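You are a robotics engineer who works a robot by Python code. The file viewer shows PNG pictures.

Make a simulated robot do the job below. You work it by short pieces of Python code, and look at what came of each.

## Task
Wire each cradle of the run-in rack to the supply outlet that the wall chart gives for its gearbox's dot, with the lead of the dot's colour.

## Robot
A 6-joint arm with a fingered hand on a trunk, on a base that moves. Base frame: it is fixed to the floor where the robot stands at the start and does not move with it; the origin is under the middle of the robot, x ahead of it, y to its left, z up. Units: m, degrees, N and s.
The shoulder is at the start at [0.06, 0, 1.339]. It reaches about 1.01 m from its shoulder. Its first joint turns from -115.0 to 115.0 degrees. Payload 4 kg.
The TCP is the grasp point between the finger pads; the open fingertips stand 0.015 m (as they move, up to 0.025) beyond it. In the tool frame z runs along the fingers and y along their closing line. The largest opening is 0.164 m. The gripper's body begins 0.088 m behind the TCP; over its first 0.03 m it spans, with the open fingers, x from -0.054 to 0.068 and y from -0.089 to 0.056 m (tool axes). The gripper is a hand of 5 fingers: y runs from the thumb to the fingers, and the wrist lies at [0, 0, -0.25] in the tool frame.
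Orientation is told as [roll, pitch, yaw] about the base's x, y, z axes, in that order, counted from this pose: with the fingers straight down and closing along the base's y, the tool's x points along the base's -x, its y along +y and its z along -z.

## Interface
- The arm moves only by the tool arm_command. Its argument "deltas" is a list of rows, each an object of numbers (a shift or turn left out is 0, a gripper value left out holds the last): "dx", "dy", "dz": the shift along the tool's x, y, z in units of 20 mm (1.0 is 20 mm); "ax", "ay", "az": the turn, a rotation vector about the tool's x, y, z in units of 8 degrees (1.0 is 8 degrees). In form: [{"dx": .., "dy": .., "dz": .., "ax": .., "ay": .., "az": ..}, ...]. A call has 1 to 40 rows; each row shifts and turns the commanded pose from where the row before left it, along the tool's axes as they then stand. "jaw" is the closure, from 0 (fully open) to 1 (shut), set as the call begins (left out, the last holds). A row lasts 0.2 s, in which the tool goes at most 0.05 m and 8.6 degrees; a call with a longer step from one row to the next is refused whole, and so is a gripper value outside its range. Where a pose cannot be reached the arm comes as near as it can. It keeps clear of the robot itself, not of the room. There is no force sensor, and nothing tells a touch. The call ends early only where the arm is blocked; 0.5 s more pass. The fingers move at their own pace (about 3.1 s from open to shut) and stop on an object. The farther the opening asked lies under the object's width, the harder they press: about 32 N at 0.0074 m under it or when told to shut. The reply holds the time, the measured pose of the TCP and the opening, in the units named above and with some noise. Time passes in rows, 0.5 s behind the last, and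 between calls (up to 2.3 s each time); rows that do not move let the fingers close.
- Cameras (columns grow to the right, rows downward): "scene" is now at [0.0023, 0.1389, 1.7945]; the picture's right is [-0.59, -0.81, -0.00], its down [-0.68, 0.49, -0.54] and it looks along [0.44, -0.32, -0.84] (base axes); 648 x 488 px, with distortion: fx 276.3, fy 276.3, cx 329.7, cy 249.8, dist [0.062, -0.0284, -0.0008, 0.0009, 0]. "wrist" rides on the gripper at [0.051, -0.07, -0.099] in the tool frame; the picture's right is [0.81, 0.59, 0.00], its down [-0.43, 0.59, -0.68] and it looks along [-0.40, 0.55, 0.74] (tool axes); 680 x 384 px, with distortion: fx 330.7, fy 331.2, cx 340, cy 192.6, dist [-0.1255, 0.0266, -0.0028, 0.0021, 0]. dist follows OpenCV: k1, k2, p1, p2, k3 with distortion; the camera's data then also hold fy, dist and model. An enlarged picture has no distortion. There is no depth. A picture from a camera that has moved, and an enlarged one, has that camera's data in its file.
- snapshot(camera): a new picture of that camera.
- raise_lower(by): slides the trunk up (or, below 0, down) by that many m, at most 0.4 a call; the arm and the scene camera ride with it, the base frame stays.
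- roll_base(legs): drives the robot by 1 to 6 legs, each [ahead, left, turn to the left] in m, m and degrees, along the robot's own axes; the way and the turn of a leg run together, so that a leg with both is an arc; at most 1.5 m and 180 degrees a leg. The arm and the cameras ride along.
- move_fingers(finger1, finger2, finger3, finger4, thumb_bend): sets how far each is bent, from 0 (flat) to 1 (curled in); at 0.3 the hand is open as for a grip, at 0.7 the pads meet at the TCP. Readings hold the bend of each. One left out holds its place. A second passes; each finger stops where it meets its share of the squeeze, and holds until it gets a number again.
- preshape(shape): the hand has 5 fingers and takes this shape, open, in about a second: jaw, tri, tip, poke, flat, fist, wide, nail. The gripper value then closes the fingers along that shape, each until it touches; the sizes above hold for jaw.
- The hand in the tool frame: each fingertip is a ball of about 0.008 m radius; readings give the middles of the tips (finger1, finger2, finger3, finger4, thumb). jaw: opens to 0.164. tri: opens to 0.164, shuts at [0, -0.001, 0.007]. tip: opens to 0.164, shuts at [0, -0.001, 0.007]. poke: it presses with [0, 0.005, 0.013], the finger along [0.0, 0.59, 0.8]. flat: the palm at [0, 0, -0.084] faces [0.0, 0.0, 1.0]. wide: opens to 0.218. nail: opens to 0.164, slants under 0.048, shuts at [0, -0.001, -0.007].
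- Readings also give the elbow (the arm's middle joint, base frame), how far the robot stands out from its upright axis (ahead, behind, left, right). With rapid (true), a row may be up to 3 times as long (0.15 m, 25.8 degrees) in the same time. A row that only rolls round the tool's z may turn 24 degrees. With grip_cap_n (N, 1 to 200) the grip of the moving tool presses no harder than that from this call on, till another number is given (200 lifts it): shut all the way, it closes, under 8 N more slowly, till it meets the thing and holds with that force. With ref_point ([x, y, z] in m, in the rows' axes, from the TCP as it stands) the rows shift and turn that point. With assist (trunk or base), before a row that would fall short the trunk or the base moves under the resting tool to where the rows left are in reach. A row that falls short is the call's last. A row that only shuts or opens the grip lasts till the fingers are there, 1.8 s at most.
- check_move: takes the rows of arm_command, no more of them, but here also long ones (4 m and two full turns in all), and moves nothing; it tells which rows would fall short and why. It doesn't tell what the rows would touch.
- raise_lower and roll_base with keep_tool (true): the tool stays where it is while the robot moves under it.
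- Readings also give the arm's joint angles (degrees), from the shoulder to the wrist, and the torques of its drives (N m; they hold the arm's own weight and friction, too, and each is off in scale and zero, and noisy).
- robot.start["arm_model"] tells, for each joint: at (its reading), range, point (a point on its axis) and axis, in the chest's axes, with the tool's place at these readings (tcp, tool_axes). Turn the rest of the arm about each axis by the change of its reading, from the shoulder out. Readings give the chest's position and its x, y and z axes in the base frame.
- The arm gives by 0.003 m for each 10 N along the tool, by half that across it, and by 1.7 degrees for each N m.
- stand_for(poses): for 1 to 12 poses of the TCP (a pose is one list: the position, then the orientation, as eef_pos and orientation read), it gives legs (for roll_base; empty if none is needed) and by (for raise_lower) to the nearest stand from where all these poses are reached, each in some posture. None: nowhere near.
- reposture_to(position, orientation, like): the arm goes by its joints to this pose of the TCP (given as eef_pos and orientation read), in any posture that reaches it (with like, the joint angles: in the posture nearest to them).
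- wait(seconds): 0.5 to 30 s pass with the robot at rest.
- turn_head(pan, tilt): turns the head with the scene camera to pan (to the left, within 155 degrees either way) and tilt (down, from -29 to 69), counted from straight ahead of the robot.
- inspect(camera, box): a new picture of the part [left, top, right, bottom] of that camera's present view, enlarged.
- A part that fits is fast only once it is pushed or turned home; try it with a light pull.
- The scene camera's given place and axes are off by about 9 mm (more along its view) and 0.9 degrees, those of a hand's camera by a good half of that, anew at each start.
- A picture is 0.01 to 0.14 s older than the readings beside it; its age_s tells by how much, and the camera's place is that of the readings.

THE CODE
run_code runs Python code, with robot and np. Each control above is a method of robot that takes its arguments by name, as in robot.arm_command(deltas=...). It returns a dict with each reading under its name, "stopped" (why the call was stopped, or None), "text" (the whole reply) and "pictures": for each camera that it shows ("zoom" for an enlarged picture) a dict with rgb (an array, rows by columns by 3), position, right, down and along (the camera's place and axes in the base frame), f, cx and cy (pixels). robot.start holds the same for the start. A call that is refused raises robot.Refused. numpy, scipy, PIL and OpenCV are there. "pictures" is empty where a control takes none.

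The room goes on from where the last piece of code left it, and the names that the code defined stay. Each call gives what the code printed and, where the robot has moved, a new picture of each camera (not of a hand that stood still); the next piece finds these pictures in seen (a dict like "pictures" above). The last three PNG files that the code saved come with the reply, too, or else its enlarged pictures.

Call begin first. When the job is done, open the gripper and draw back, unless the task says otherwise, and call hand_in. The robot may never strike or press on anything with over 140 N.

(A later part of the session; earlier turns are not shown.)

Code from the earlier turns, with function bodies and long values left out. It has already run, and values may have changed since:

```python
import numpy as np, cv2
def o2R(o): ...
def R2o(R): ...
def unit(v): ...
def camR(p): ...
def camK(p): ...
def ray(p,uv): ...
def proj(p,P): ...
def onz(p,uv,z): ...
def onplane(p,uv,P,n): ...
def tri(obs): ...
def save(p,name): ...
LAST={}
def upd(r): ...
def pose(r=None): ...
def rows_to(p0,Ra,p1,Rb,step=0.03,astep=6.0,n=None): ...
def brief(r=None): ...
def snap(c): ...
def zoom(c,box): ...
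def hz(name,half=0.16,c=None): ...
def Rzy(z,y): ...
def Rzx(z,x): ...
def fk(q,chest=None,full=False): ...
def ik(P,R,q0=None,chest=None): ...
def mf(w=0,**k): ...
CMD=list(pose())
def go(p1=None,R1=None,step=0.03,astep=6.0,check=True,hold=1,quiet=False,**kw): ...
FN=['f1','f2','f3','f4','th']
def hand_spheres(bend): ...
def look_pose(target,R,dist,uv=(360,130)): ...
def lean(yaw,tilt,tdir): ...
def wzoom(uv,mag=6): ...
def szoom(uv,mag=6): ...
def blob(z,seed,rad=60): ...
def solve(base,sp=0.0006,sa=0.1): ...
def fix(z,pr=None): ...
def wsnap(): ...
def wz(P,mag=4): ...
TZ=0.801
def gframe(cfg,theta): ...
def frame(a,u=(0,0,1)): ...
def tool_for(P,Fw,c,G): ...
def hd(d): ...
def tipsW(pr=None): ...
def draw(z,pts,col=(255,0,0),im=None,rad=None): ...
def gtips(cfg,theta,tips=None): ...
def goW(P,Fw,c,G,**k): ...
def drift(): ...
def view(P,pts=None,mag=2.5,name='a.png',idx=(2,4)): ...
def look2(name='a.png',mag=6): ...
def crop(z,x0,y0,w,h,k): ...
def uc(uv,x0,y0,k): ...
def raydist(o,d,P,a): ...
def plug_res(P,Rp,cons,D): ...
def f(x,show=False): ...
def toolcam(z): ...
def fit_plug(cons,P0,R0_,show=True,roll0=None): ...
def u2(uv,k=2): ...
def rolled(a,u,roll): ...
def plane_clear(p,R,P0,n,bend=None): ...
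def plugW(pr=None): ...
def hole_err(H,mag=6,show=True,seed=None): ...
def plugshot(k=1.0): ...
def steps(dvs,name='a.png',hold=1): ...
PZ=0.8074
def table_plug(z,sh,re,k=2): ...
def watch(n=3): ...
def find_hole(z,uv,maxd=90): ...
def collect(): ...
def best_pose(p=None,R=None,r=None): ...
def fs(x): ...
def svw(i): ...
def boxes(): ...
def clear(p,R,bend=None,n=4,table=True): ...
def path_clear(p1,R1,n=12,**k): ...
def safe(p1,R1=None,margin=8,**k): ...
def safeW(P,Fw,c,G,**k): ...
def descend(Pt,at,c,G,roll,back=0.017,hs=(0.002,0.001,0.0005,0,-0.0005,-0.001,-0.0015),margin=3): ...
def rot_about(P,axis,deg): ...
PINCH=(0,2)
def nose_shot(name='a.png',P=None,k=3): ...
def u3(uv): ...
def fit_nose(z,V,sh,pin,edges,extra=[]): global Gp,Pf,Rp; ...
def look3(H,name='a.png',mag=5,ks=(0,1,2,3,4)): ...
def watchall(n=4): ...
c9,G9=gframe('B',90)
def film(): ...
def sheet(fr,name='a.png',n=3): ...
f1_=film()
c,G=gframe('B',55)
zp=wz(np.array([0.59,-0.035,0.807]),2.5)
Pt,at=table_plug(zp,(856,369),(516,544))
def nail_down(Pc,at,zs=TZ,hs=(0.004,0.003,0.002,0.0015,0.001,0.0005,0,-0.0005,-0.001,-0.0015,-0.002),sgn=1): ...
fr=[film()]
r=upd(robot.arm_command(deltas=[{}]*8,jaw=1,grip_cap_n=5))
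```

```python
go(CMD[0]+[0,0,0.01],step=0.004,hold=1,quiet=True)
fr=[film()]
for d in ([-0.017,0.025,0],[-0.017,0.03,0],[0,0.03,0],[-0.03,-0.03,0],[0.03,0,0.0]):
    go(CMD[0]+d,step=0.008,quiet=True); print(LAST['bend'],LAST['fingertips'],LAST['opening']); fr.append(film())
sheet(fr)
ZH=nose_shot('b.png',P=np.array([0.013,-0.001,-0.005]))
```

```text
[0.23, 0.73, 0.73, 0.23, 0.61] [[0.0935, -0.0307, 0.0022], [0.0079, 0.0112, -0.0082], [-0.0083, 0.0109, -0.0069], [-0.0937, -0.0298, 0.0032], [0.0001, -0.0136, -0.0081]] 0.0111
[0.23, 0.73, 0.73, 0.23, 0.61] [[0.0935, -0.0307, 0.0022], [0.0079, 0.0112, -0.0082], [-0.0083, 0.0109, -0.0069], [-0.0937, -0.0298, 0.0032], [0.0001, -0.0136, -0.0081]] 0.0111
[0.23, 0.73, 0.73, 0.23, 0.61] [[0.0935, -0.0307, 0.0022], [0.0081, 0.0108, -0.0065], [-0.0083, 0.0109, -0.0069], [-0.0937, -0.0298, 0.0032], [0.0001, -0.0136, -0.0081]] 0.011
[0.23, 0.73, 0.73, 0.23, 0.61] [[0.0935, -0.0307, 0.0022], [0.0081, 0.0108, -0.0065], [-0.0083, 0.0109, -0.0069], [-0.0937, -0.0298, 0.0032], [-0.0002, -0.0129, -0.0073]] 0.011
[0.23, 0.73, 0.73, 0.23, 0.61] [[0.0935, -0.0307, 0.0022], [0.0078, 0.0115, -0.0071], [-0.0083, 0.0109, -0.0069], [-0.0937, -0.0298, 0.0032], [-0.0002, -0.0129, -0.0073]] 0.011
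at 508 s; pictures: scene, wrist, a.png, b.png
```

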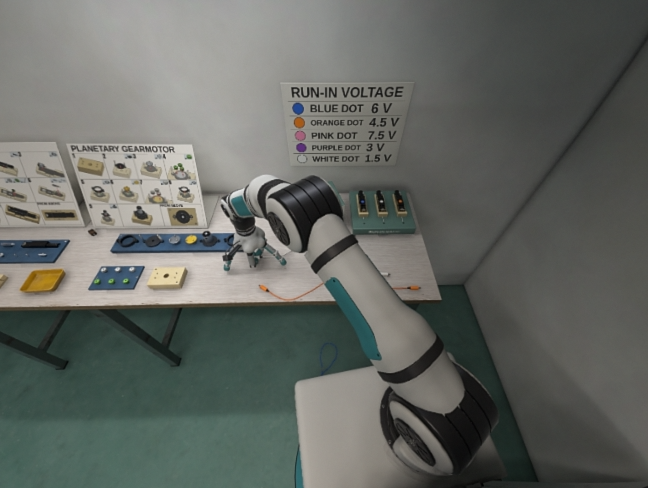

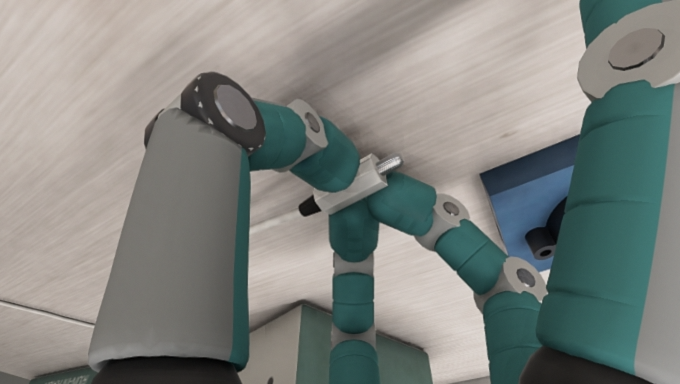

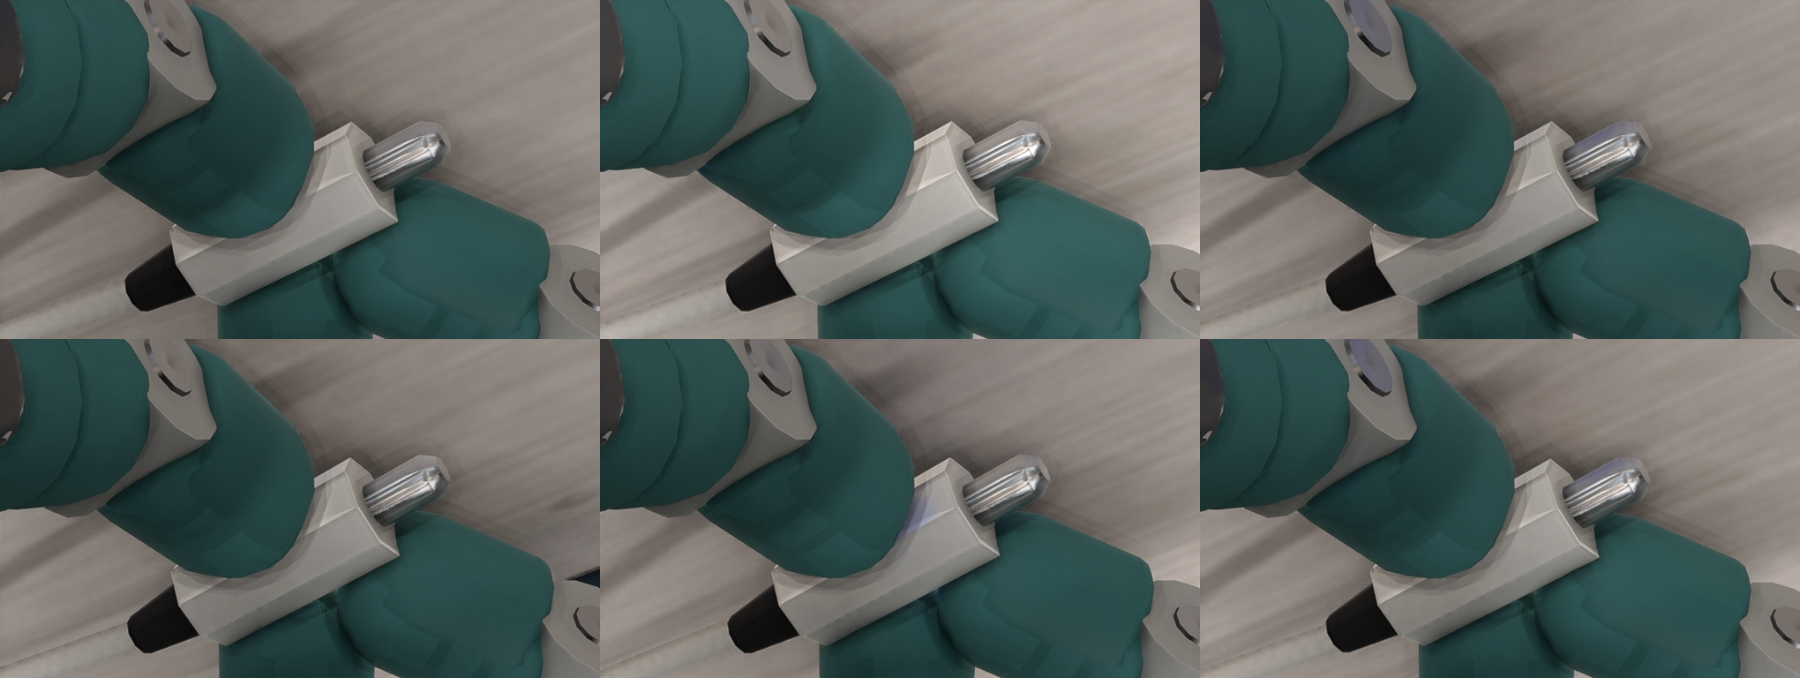

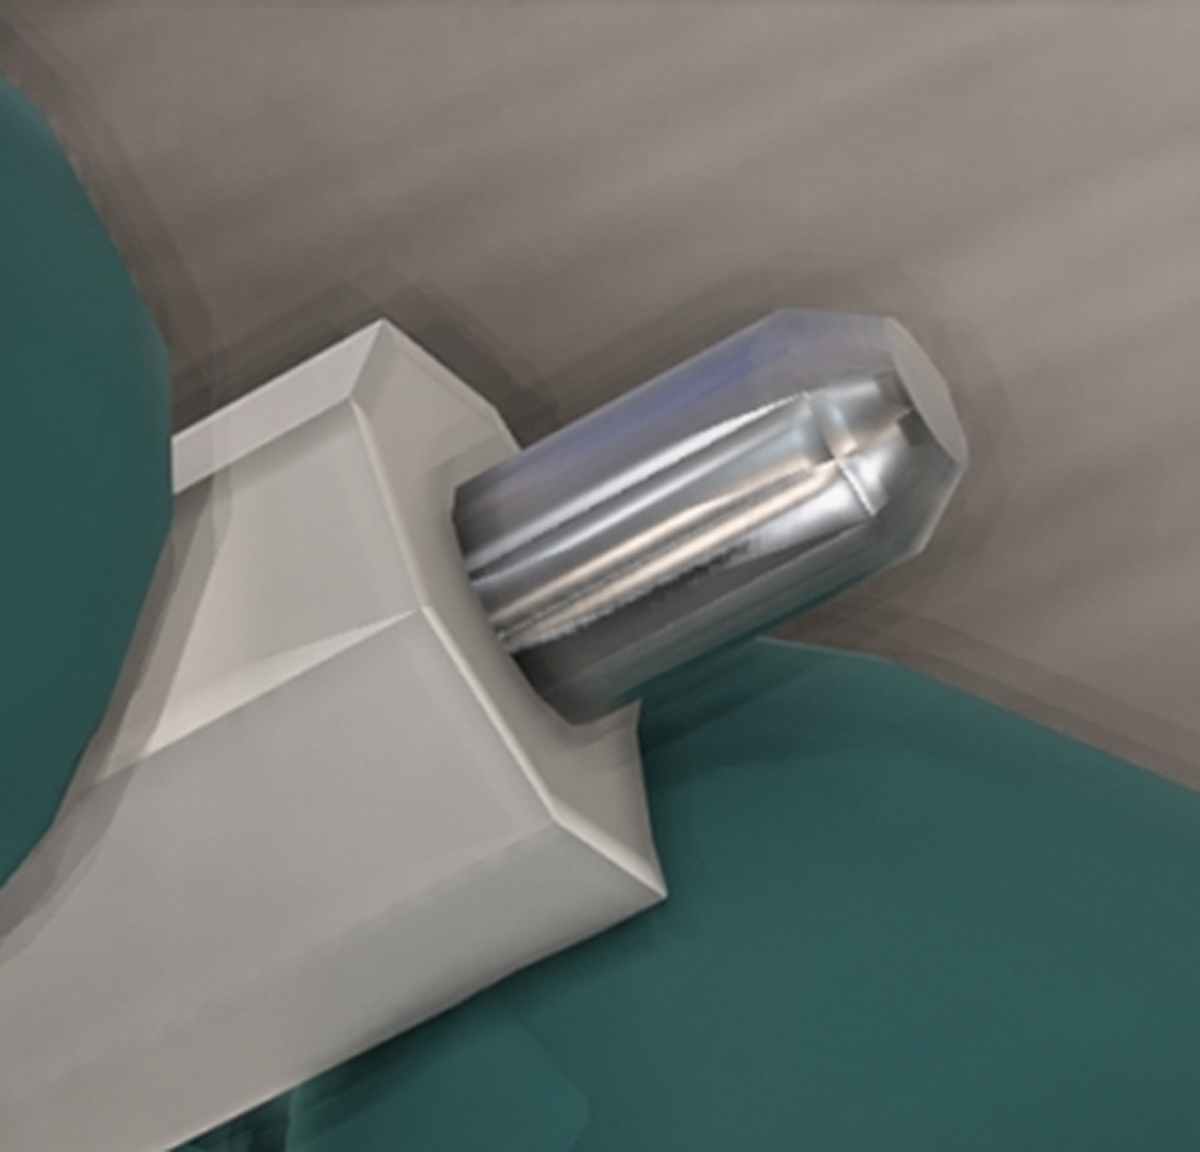

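```python
cs=[(ZH,'v',u3(uv),k) for k,uv in {0:(384,319),1:(353,398),2:(422,609),3:(555,818),4:(666,896),-1:(496,410)}.items()]+[(ZH,'sh',u3(uv)) for uv in [(783,308),(922,550)]]+[(ZH,'pin',u3(uv)) for uv in [(520,450),(645,700)]]+[(ZH,'e',u3((172,435)),0),(ZH,'e',u3((165,1150)),4)]
Pn,Rn=fit_plug(cs,np.array([0.013,0,-0.004]),np.eye(3))
T=np.array(LAST['fingertips'])
for i in (1,2,4):
    v=T[i]-Pn; al=v@Rn[:,0]; print(FN[i],round(al*1000,1),((v-al*Rn[:,0])*1000).round(1),np.linalg.norm(v-al*Rn[:,0])*1000)
print(Rn)
```

```text
front [ 0.0119 -0.0018 -0.0057] axis [ 1.     -0.004   0.0049] rms 0.92 sd mm [0.06 0.13 0.17] deg [0.2 0.2 0.2]
f2 -4.1 [ 0.1 13.3 -1.4] 13.322045675042169
f3 -20.2 [ 0.1 12.6 -1.1] 12.634024986787823
th -12.0 [ -0.  -11.2  -1.5] 11.282224492001433
[[ 1.     -0.0063  0.0006]
 [-0.004  -0.7139 -0.7003]
 [ 0.0049  0.7002 -0.7139]]
at 508 s; pictures: none, as the robot has not moved
```

```python
upd(robot.arm_command(deltas=[{}]*4,jaw=1,grip_cap_n=12)); print(LAST['bend'],LAST['fingertips'],LAST['opening'])
p,R=best_pose(); print(p+R@Pn)
dz=(p+R@Pn)[2]-PZ-0.001
go(CMD[0]-[0,0,dz],step=0.004,hold=2)
upd(robot.arm_command(deltas=[{}]*5,jaw=0.82)); 
go(CMD[0]+[0,0,0.03],step=0.01); go([0.52,0.0,0.93])
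def setB(thumb_out=True):
    upd(robot.arm_command(deltas=[{}],grip_cap_n=32))
    mf(1,f1=0.45,f2=0.45,f3=0.45,f4=0.45,th=0.15 if thumb_out else 0.45)
    mf(1.5,f2=1.0)
    if not thumb_out: mf(1.5,th=1.0)
    mf(1.5,f4=1.0); mf(0,f1=0.55,f3=0.55)
setB()
safeW([0.53,0.0,0.92],frame(hd(110)),c9,G9,astep=8)
c,G=gframe('B',55)
safeW([0.55,0.02,0.90],frame(hd(85)),c,G,astep=7)
safeW([0.562,0.015,0.855],frame(hd(85)),c,G,hold=3); watchall(2)
zp=wz(np.array([0.562,0.025,0.807]),2.5); save(cv2.resize(zp['rgb'],None,fx=2,fy=2,interpolation=cv2.INTER_CUBIC),'a.png')
```

```text
[0.27, 0.73, 0.73, 0.27, 0.62] [[0.0887, -0.0286, 0.005], [0.0069, 0.0115, -0.0079], [-0.0073, 0.0114, -0.0072], [-0.0885, -0.0284, 0.005], [-0.0002, -0.0129, -0.0073]] 0.0102
[0.5639 0.03   0.8293]
t 510.9 err mm [ 1.7 -0.9  9.6] deg [-0.01 -0.1   0.14] q [-28.8, 59.6, 0.0, 69.5, 0.2, 50.8, 31.9] chest [-0.0744, -0.3007, 1.1408]
t 514.2 err mm [ 0.3 -0.6  3.3] deg [ 0.07 -0.51  0.14] q [-28.9, 56.6, 0.0, 71.4, -0.1, 51.5, 32.3] chest [-0.0737, -0.299, 1.1404]
t 515.6 err mm [ 0.6 -0.5  0.5] deg [ 0.08 -0.41  0.14] q [-29.3, 40.2, 0.0, 85.2, -0.1, 54.0, 32.7] chest [-0.0737, -0.299, 1.1404]
{'f1': 0.45, 'f2': 0.45, 'f3': 0.45, 'f4': 0.45, 'th': 0.15} -> [0.43, 0.45, 0.45, 0.23, 0.32] [[0.0586, -0.0198, 0.0085], [0.0341, 0.0469, 0.0066], [-0.0352, 0.0486, 0.0058], [-0.0936, -0.0298, 0.0042], [0.0002, -0.1076, -0.0042]] 0.0924
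{'f2': 1.0} -> [0.45, 1.0, 0.45, 0.45, 0.3] [[0.0555, -0.0183, 0.0065], [-0.011, -0.0173, -0.047], [-0.0352, 0.0486, 0.0058], [-0.0576, -0.019, 0.0062], [-0.0001, -0.1127, -0.0058]] 0.0955
{'f4': 1.0} -> [0.45, 1.0, 0.45, 0.9, 0.3] [[0.0555, -0.0183, 0.0065], [-0.0143, -0.0193, -0.053], [-0.0352, 0.0486, 0.0058], [0.0116, 0.0035, -0.0288], [-0.0001, -0.1127, -0.0058]] 0.0955
{'f1': 0.55, 'f3': 0.55} -> [0.55, 1.0, 0.55, 0.9, 0.3] [[0.037, -0.0115, 0.0064], [-0.0139, -0.0191, -0.0541], [-0.0226, 0.0328, 0.0075], [0.0134, 0.0028, -0.0293], [-0.0001, -0.1127, -0.0058]] 0.0928
t 527.7 err mm [-0.7 -1.7  2.8] deg [-0.14 -0.48 -0.5 ] q [-29.4, 41.6, 0.0, 82.9, -0.4, 55.0, 136.0] chest [-0.074, -0.299, 1.1404]
t 529.5 err mm [-2.1 -2.8  3.2] deg [-0.05 -0.34  0.1 ] q [-17.7, 41.9, 0.0, 93.3, 51.7, 42.3, 109.8] chest [-0.0743, -0.3008, 1.1398]
t 530.5 err mm [-1.  -2.8  2.1] deg [-0.07 -0.2  -0.26] q [-16.8, 47.9, 0.0, 90.2, 54.2, 40.8, 106.0] chest [-0.0744, -0.3006, 1.1398]
    [0.55, 1.0, 0.55, 0.9, 0.29] [[0.037, -0.0115, 0.0064], [-0.0139, -0.0191, -0.0541], [-0.0226, 0.0328, 0.0075], [0.0134, 0.0028, -0.0293], [-0.0001, -0.1127, -0.0058]]
    [0.55, 1.0, 0.55, 0.9, 0.29] [[0.037, -0.0115, 0.0064], [-0.0139, -0.0191, -0.0541], [-0.0226, 0.0328, 0.0075], [0.0134, 0.0028, -0.0293], [-0.0001, -0.1127, -0.0058]]
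at 532 s; pictures: scene, wrist, a.png
```

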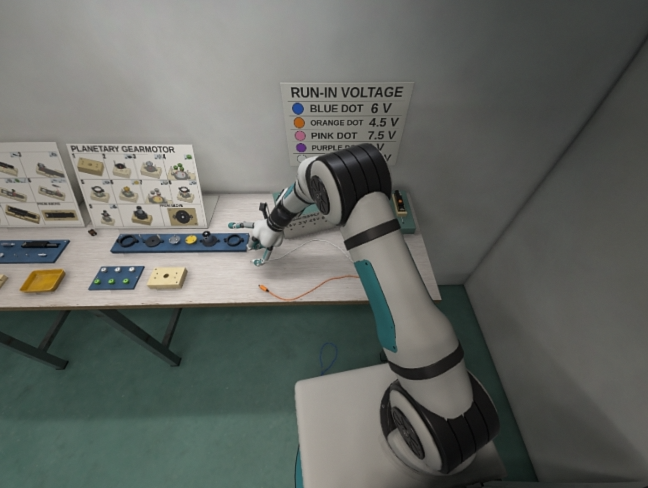

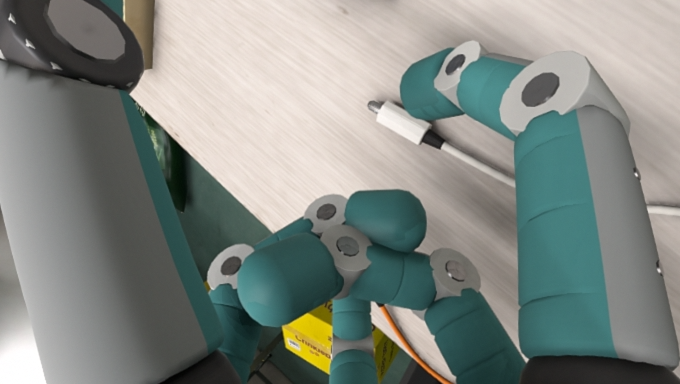

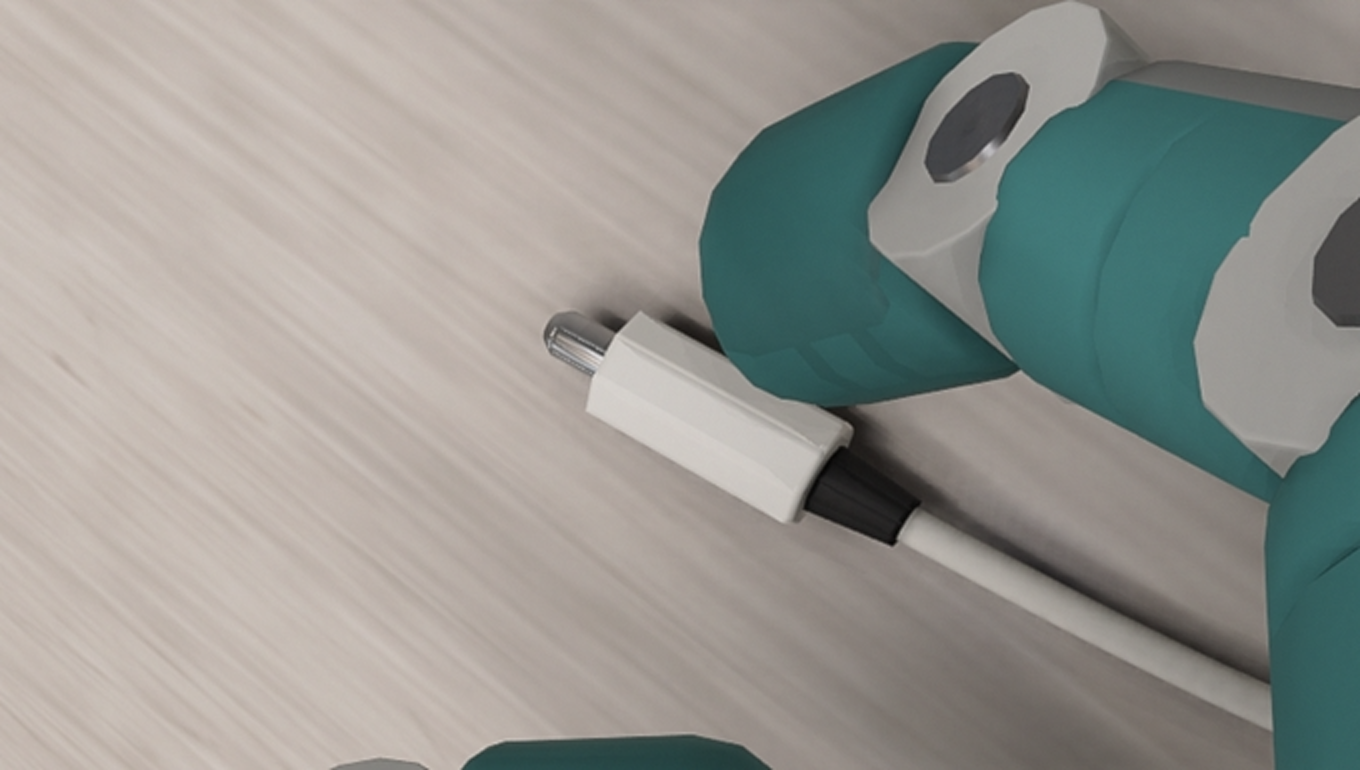

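```python
Pt,at=table_plug(zp,(565,334),(907,524))
def tipinfo(tag=''):
    T=np.array(LAST['fingertips'])[list(PINCH)]; L=(T-c)@G*1000
    print(tag,'bend',[LAST['bend'][i] for i in PINCH],'dist',round(np.linalg.norm(T[0]-T[1])*1000,1),'tips(a,l,u)',L.round(1).tolist(),'err',((pose()[0]-CMD[0])*1000).round(1),'tq',LAST['joint torques'][1],LAST['joint torques'][3])
def cap(n): upd(robot.arm_command(deltas=[{}],grip_cap_n=n))
def pinch(b,w=1.0):
    upd(robot.move_fingers(finger1=b,finger3=b))
    if w: upd(robot.wait(seconds=w))
pinch(0.645); cap(10)
grip=descend(Pt,at,c,G,0,back=0.016,hs=(0.001,0.0005,0,-0.0005,-0.001,-0.0015,-0.002,-0.0025,-0.003))
go(CMD[0]+[0,0,0.0008],hold=1,quiet=True); tipinfo('pre')
BOX=[290,100,440,185]; fr=[film()]
pinch(0.76); tipinfo('closed 10'); fr.append(film())
for i in range(2):
    go(CMD[0]-[0,0,0.0015],hold=2,quiet=True); tipinfo('down')
fr.append(film())
cap(32); upd(robot.wait(seconds=1)); tipinfo('cap 32'); pinch(0.78); tipinfo('again'); fr.append(film())
go(CMD[0]+[0,0,0.004],step=0.002,hold=2,quiet=True); tipinfo('up 4'); fr.append(film())
go(CMD[0]+[0,0,0.012],step=0.003,hold=2,quiet=True); tipinfo('up 16'); fr.append(film())
sheet(fr)
```

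```text
front [0.5638 0.0311 0.8074] heading 88.6 len 43.44702470610681 (43.7)
[(18.9, 'tray', 'th.3.00'), (38.8, 'supply', 'palm'), (231.3, 'wall', 'cam'), (248.4, 'rack', 'wrist')]
t 535.2 err mm [-0.2 -1.9  4. ] deg [-0.11 -0.29 -0.15] q [-16.8, 53.1, 0.0, 86.2, 54.2, 42.1, 102.2] chest [-0.0744, -0.3006, 1.1398]
0.001 [-0.9 -2.   3. ] [[0.0196, -0.0063, 0.0069], [-0.0122, 0.0167, 0.007]] [0.809  0.8089] -25.72 -10.13
0.0005 [ 0.3 -0.5  4. ] [[0.0196, -0.0063, 0.0069], [-0.0122, 0.0167, 0.007]] [0.8085 0.8084] -25.06 -11.39
0 [ 0.3 -0.5  4.5] [[0.0196, -0.0063, 0.0069], [-0.0122, 0.0167, 0.007]] [0.808  0.8079] -25.61 -10.98
-0.0005 [-1.5 -0.7  2.2] [[0.0196, -0.0063, 0.0069], [-0.0122, 0.0167, 0.007]] [0.8075 0.8074] -25.66 -10.79
-0.001 [ 0.3 -1.8  2.3] [[0.0196, -0.0063, 0.0069], [-0.0122, 0.0167, 0.007]] [0.807  0.8069] -25.23 -10.65
-0.0015 [ 0.1 -1.8  2.6] [[0.0196, -0.0063, 0.0069], [-0.0122, 0.0167, 0.007]] [0.8065 0.8064] -24.97 -10.29
-0.002 [ 1.3 -2.   3. ] [[0.0182, -0.006, 0.0073], [-0.0127, 0.0157, 0.0063]] [0.806  0.8072] -25.44 -9.68
touch
pre bend [0.64, 0.64] dist 38.4 tips(a,l,u) [[-0.9, -18.3, -1.0], [-2.2, 20.1, 0.3]] err [-0.4 -2.5  2.6] tq -24.29 -11.26
closed 10 bend [0.71, 0.69] dist 20.8 tips(a,l,u) [[0.1, -8.9, 4.4], [-1.0, 11.7, 1.7]] err [-0.3 -2.7  3. ] tq -24.82 -10.34
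down bend [0.71, 0.69] dist 20.7 tips(a,l,u) [[0.1, -8.9, 4.4], [0.9, 11.8, 3.4]] err [ 1.7 -2.6  5.5] tq -24.1 -10.69
down bend [0.71, 0.69] dist 20.7 tips(a,l,u) [[0.1, -8.9, 4.4], [0.9, 11.8, 3.4]] err [ 0.4 -1.5  4.7] tq -22.72 -9.9
cap 32 bend [0.71, 0.69] dist 20.7 tips(a,l,u) [[0.1, -8.9, 4.4], [0.9, 11.8, 3.4]] err [ 0.5 -1.4  4.7] tq -23.26 -8.98
again bend [0.71, 0.7] dist 17.3 tips(a,l,u) [[1.4, -8.0, 5.8], [2.3, 9.3, 5.1]] err [ 0.4 -1.   4.1] tq -25.09 -9.31
up 4 bend [0.71, 0.7] dist 17.3 tips(a,l,u) [[1.4, -8.0, 5.8], [2.3, 9.3, 5.1]] err [ 0.3 -1.6  4.2] tq -25.96 -10.57
up 16 bend [0.71, 0.7] dist 17.3 tips(a,l,u) [[1.4, -8.0, 5.8], [2.3, 9.3, 5.1]] err [ 0.2 -2.   4.6] tq -25.52 -10.96
at 551 s; pictures: scene, wrist, a.png
```

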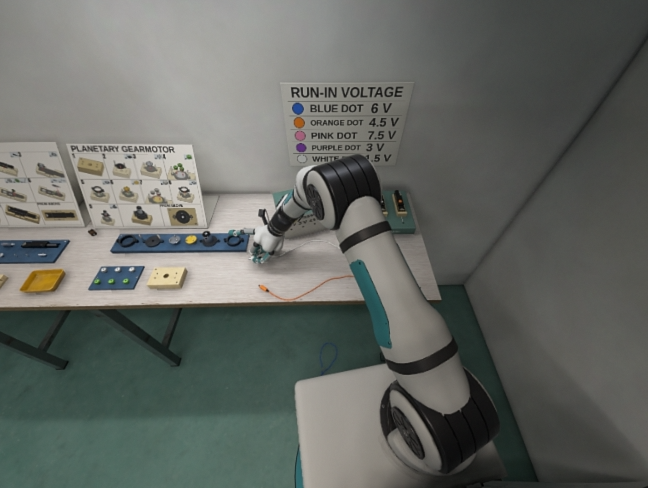

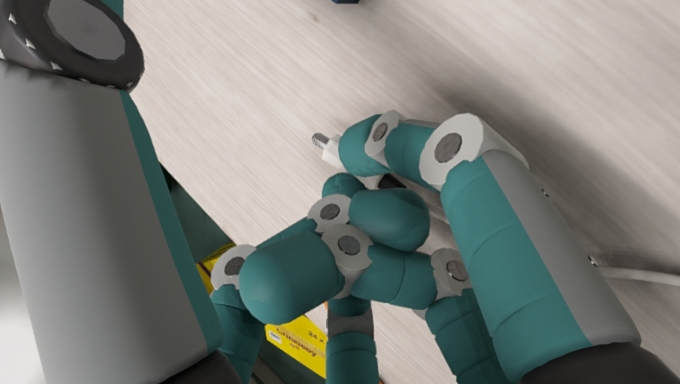

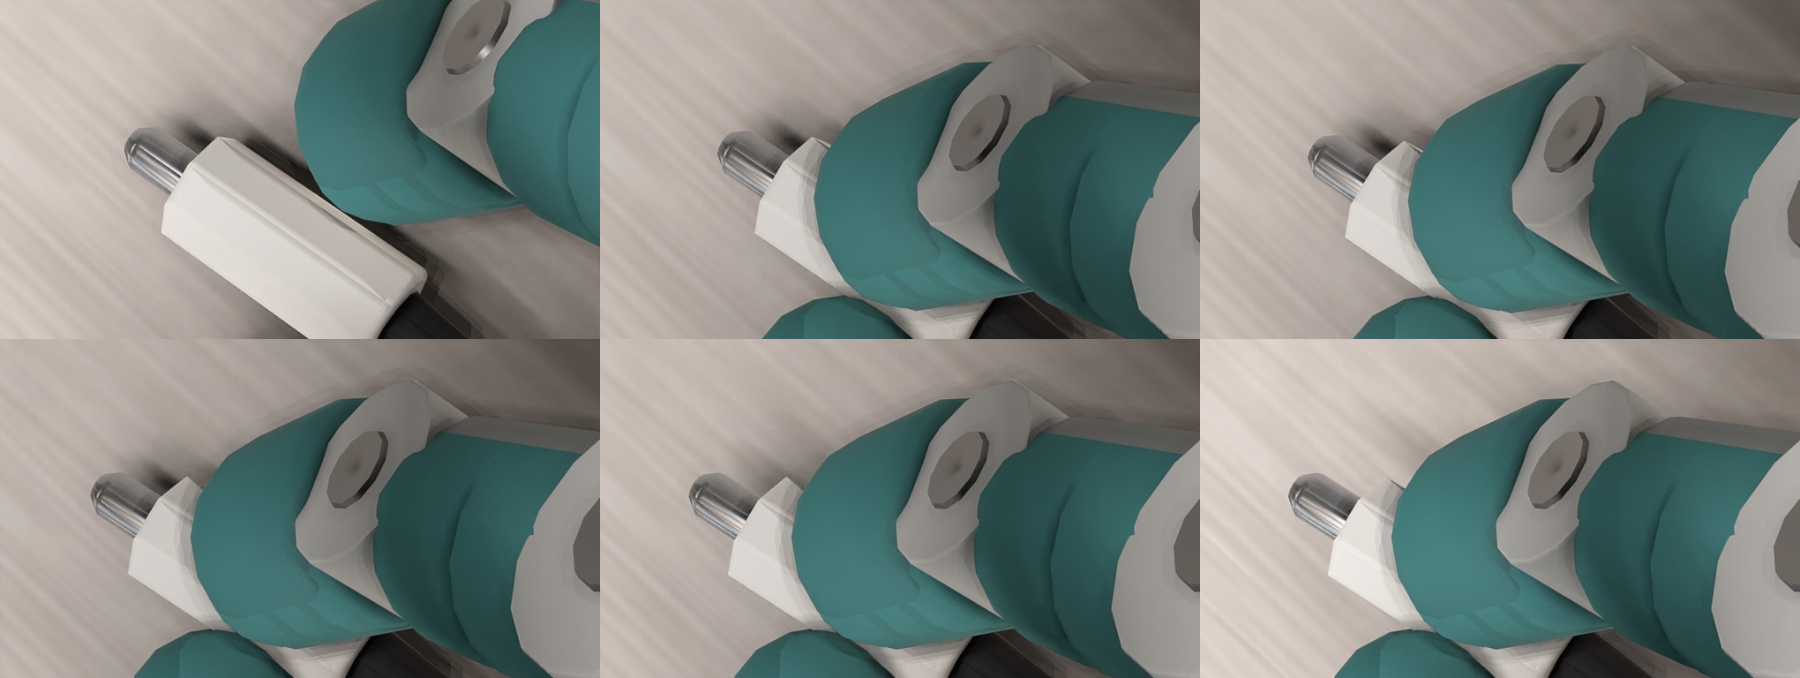

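```python
go(CMD[0]-[0,0,0.0125],step=0.003,hold=2,quiet=True); cap(10)
pinch(0.6); go(CMD[0]+[0,0,0.04],step=0.01,hold=2); pinch(0.55)
zp=wz(np.array([0.562,0.025,0.807]),2.5); save(cv2.resize(zp['rgb'],None,fx=2,fy=2,interpolation=cv2.INTER_CUBIC),'a.png')
```

```text
t 556.3 err mm [-1.4 -2.1  2.8] deg [-0.11 -0.29 -0.15] q [-16.7, 50.0, 0.0, 87.3, 52.3, 43.3, 104.7] chest [-0.074, -0.2996, 1.1406]
at 558 s; pictures: scene, wrist, a.png
```

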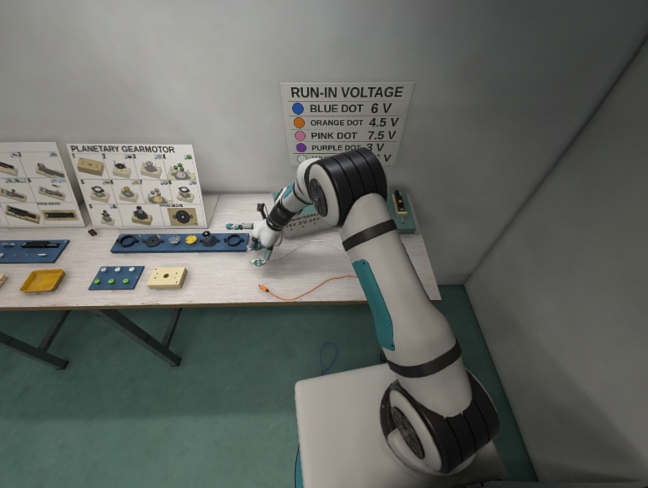

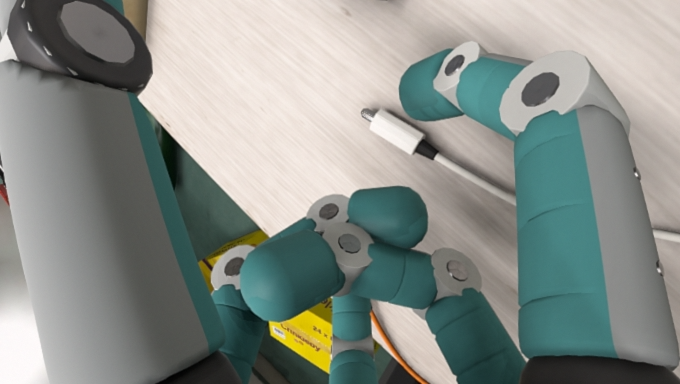

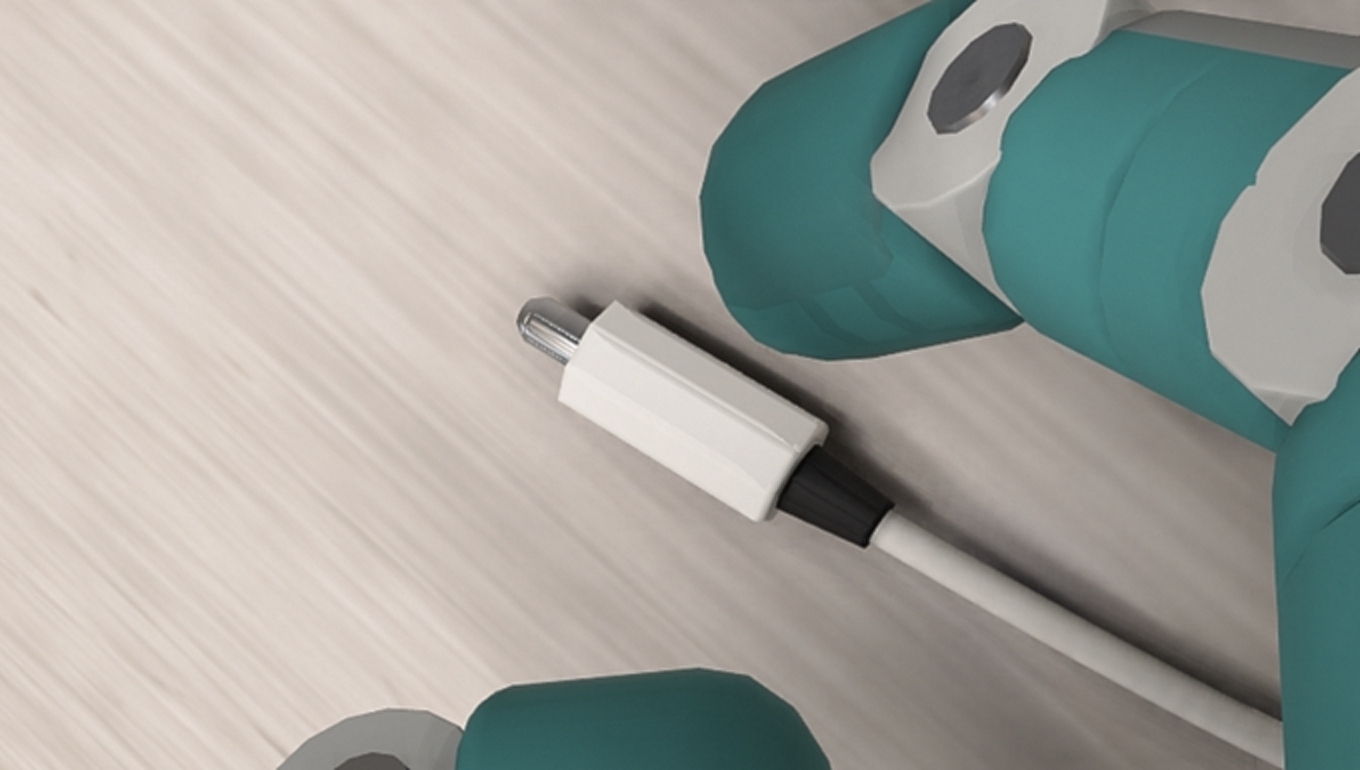

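```python
Pt,at=table_plug(zp,(537,320),(880,525))
pinch(0.655); tipinfo('open')
grip=descend(Pt,at,c,G,0,back=0.016,hs=(0.001,0,-0.001,-0.0015,-0.002,-0.0025,-0.003))
fr=[film()]
go(CMD[0]-[0,0,0.0015],hold=2,quiet=True); tipinfo('preload'); cap(20)
for b in (0.67,0.68,0.69,0.70):
    pinch(b,0.5); tipinfo(b); fr.append(film())
    go(CMD[0]-[0,0,0.0005],hold=1,quiet=True)
tipinfo('end'); fr.append(film())
sheet(fr)
```

```text
front [0.5626 0.0342 0.8074] heading 90.9 len 43.692585736854454 (43.7)
open bend [0.65, 0.64] dist 37.9 tips(a,l,u) [[-1.6, -18.3, -0.8], [-1.1, 19.5, -0.9]] err [-1.2 -2.1  2.7] tq -25.1 -11.45
[(24.6, 'tray', 'f1.2.75'), (38.5, 'supply', 'palm'), (231.4, 'wall', 'cam'), (249.6, 'rack', 'wrist')]
t 562.0 err mm [-0.5 -1.8  2.8] deg [-0.24  0.02 -0.49] q [-16.9, 53.8, 0.0, 84.9, 52.6, 43.5, 102.3] chest [-0.074, -0.2996, 1.1406]
0.001 [ 0.8 -1.   3.2] [[0.0185, -0.0057, 0.0068], [-0.0104, 0.0156, 0.0074]] [0.8092 0.8085] -26.12 -11.24
0 [ 0.4 -0.7  3.9] [[0.0185, -0.0057, 0.0068], [-0.0104, 0.0156, 0.0074]] [0.8082 0.8075] -25.67 -10.2
-0.001 [ 0.3 -0.5  4.9] [[0.0185, -0.0057, 0.0068], [-0.0104, 0.0156, 0.0074]] [0.8072 0.8065] -25.74 -10.28
-0.0015 [ 0.7 -2.1  3.5] [[0.0185, -0.0057, 0.0068], [-0.0104, 0.0156, 0.0074]] [0.8067 0.806 ] -26.28 -11.14
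-0.002 [ 0.7 -0.7  4.9] [[0.0185, -0.0057, 0.0068], [-0.0104, 0.0156, 0.0074]] [0.8062 0.8055] -25.55 -10.53
-0.0025 [ 0.5 -0.7  5.3] [[0.0185, -0.0057, 0.0068], [-0.0104, 0.0156, 0.0074]] [0.8057 0.805 ] -25.56 -10.4
-0.003 [ 0.2 -1.1  3.7] [[0.0162, -0.0062, 0.0055], [-0.0101, 0.014, 0.0067]] [0.8072 0.8057] -25.57 -9.53
touch
preload bend [0.67, 0.65] dist 33.8 tips(a,l,u) [[-0.1, -15.5, 1.5], [-0.4, 18.3, 0.8]] err [ 0.9 -3.1  4.1] tq -24.16 -8.55
0.67 bend [0.67, 0.69] dist 25.7 tips(a,l,u) [[4.3, -15.0, 2.1], [2.3, 10.6, 2.2]] err [ 1.1 -1.7  3. ] tq -26.11 -9.23
0.68 bend [0.68, 0.68] dist 23.8 tips(a,l,u) [[3.2, -11.4, 2.8], [5.3, 12.3, 2.0]] err [ 0.8 -1.8  4.9] tq -24.38 -9.18
0.69 bend [0.67, 0.67] dist 23.0 tips(a,l,u) [[0.9, -11.2, 0.4], [1.3, 11.7, -0.2]] err [-0.6 -1.5  6.5] tq -21.0 -7.28
0.7 bend [0.67, 0.67] dist 21.1 tips(a,l,u) [[2.5, -10.2, -0.1], [3.6, 10.8, -0.2]] err [ 1.  -2.3  7.5] tq -20.57 -7.25
end bend [0.67, 0.67] dist 21.1 tips(a,l,u) [[2.5, -10.2, -0.1], [3.6, 10.8, -0.2]] err [ 1.2 -2.3  7.9] tq -20.21 -8.72
at 580 s; pictures: scene, wrist, a.png
```

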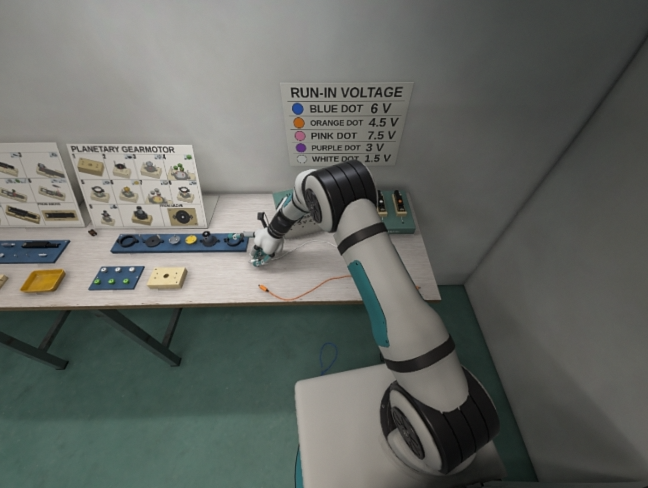

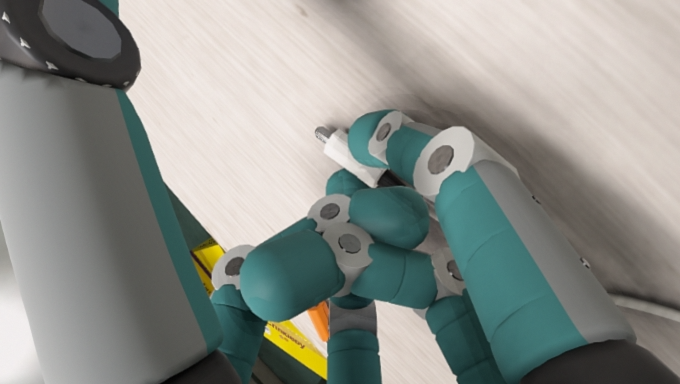

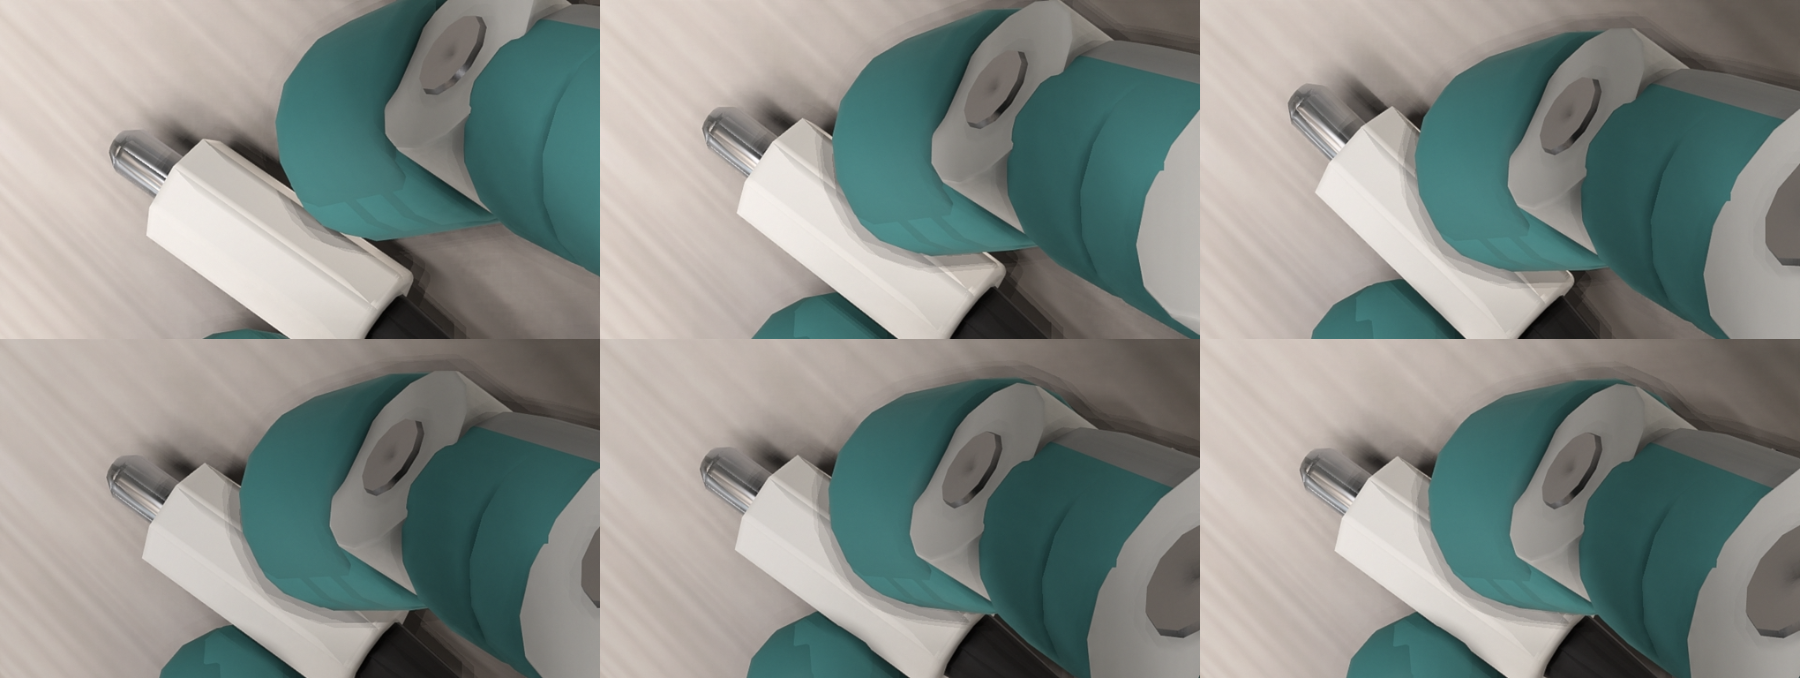

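```python
go(CMD[0]+[0,0,0.008],step=0.002,hold=2,quiet=True); tipinfo('up 8')
go(CMD[0]+[0,0,0.015],step=0.003,hold=2,quiet=True); tipinfo('up 23')
upd(robot.wait(seconds=2)); tipinfo('wait')
ZH=nose_shot()
```

```text
up 8 bend [0.67, 0.66] dist 23.5 tips(a,l,u) [[0.6, -10.7, -1.5], [1.1, 12.8, -2.7]] err [ 0.  -2.2  4.5] tq -25.67 -11.23
up 23 bend [0.67, 0.65] dist 24.2 tips(a,l,u) [[-0.3, -11.2, -2.2], [1.1, 12.9, -2.8]] err [ 0.6 -2.   2.7] tq -24.84 -11.24
wait bend [0.67, 0.65] dist 24.2 tips(a,l,u) [[-0.3, -11.2, -2.2], [1.1, 12.9, -2.8]] err [ 0.5 -2.   2.5] tq -25.69 -10.52
at 585 s; pictures: scene, wrist, a.png
```

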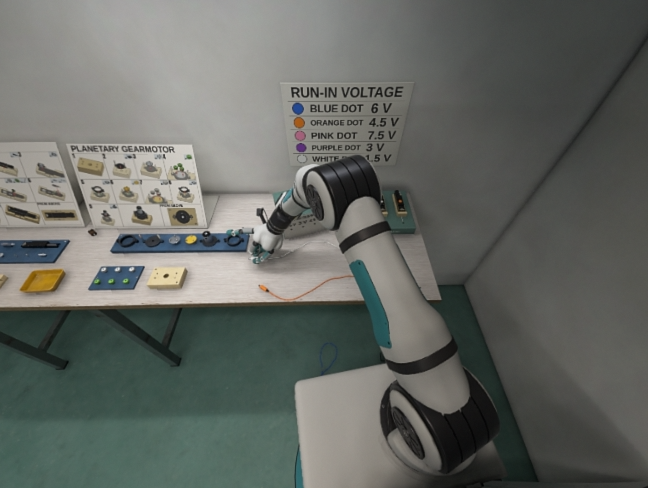

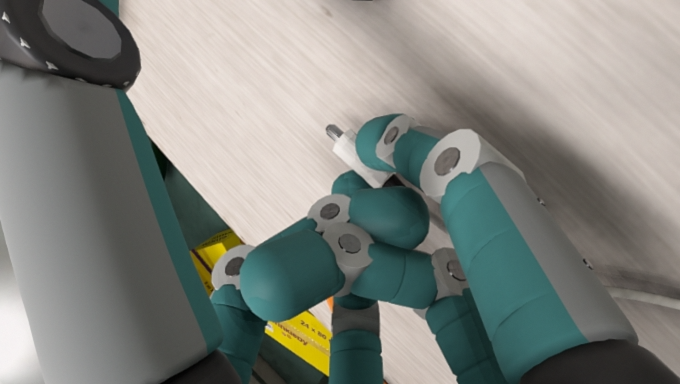

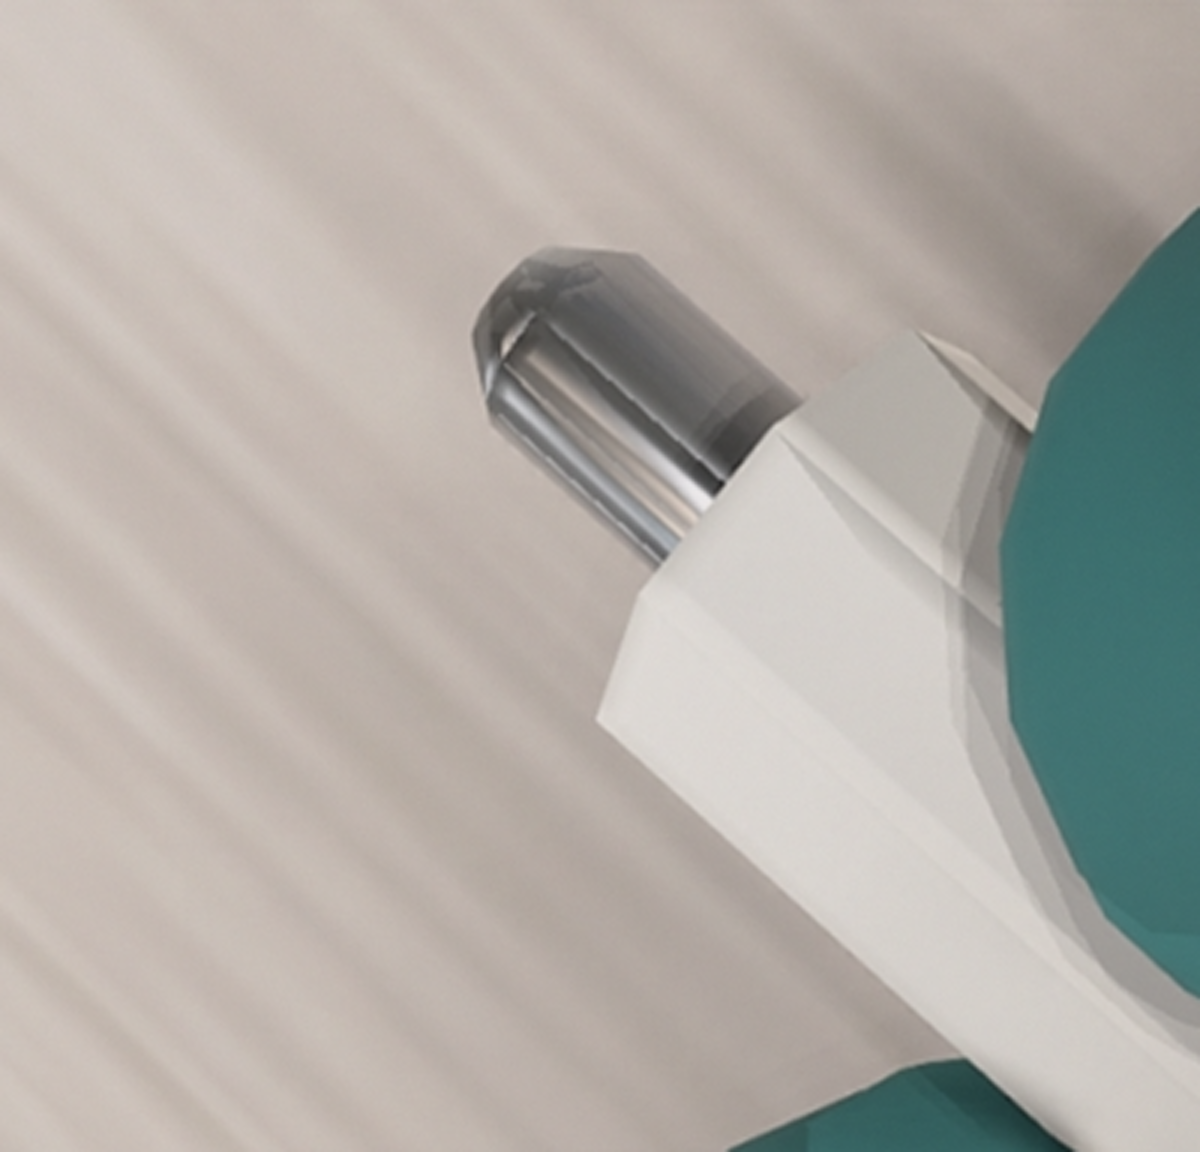

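```python
fit_nose(ZH,{0:(595,719),1:(638,595),2:(779,424),3:(918,329)},[(489,413),(638,254)],[(658,566),(803,400)],{0:(1073,1150),4:(1037,420)})
fr=[film()]
for d in ([-0.02,0.0,0],[0,0.025,0],[0.02,0.0,0],[0,-0.04,0],[-0.02,-0.02,0.01]):
    safe(CMD[0]+d,step=0.008,quiet=True,margin=5); tipinfo(d); fr.append(film())
sheet(fr)
```

```text
front [-0.0021 -0.0044  0.0217] axis [-0.3691 -0.7075  0.6026] rms 0.85 sd mm [0.12 0.17 0.32] deg [0.2 0.3 0.2]
in grasp frame: front [16.  -0.8 -6.7] axis [ 0.9923 -0.1173 -0.0409]
   f1 along -15.2 perp [-12.2   3.9] 12.8
   f3 along -16.6 perp [11.9  3.2] 12.3
   f4 along -42.5 perp [-14.   29.4] 32.6
[-0.02, 0.0, 0] bend [0.67, 0.65] dist 24.2 tips(a,l,u) [[-0.3, -11.2, -2.2], [1.1, 12.9, -2.8]] err [ 0.4 -1.   3.8] tq -24.5 -10.96
[0, 0.025, 0] bend [0.67, 0.65] dist 24.2 tips(a,l,u) [[-0.3, -11.2, -2.2], [1.1, 12.9, -2.8]] err [ 0.8 -2.2  2.8] tq -25.03 -10.2
[0.02, 0.0, 0] bend [0.67, 0.65] dist 24.2 tips(a,l,u) [[-0.3, -11.2, -2.2], [1.1, 12.9, -2.8]] err [ 1.6 -0.9  3.2] tq -25.87 -11.69
[0, -0.04, 0] bend [0.67, 0.65] dist 24.2 tips(a,l,u) [[-0.3, -11.2, -2.2], [1.1, 12.9, -2.8]] err [-1.5 -2.7  3. ] tq -25.4 -11.08
[-0.02, -0.02, 0.01] bend [0.67, 0.65] dist 24.2 tips(a,l,u) [[-0.3, -11.2, -2.2], [1.1, 12.9, -2.8]] err [-0.8 -1.8  3.8] tq -23.78 -11.82
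at 592 s; pictures: scene, wrist, a.png
```

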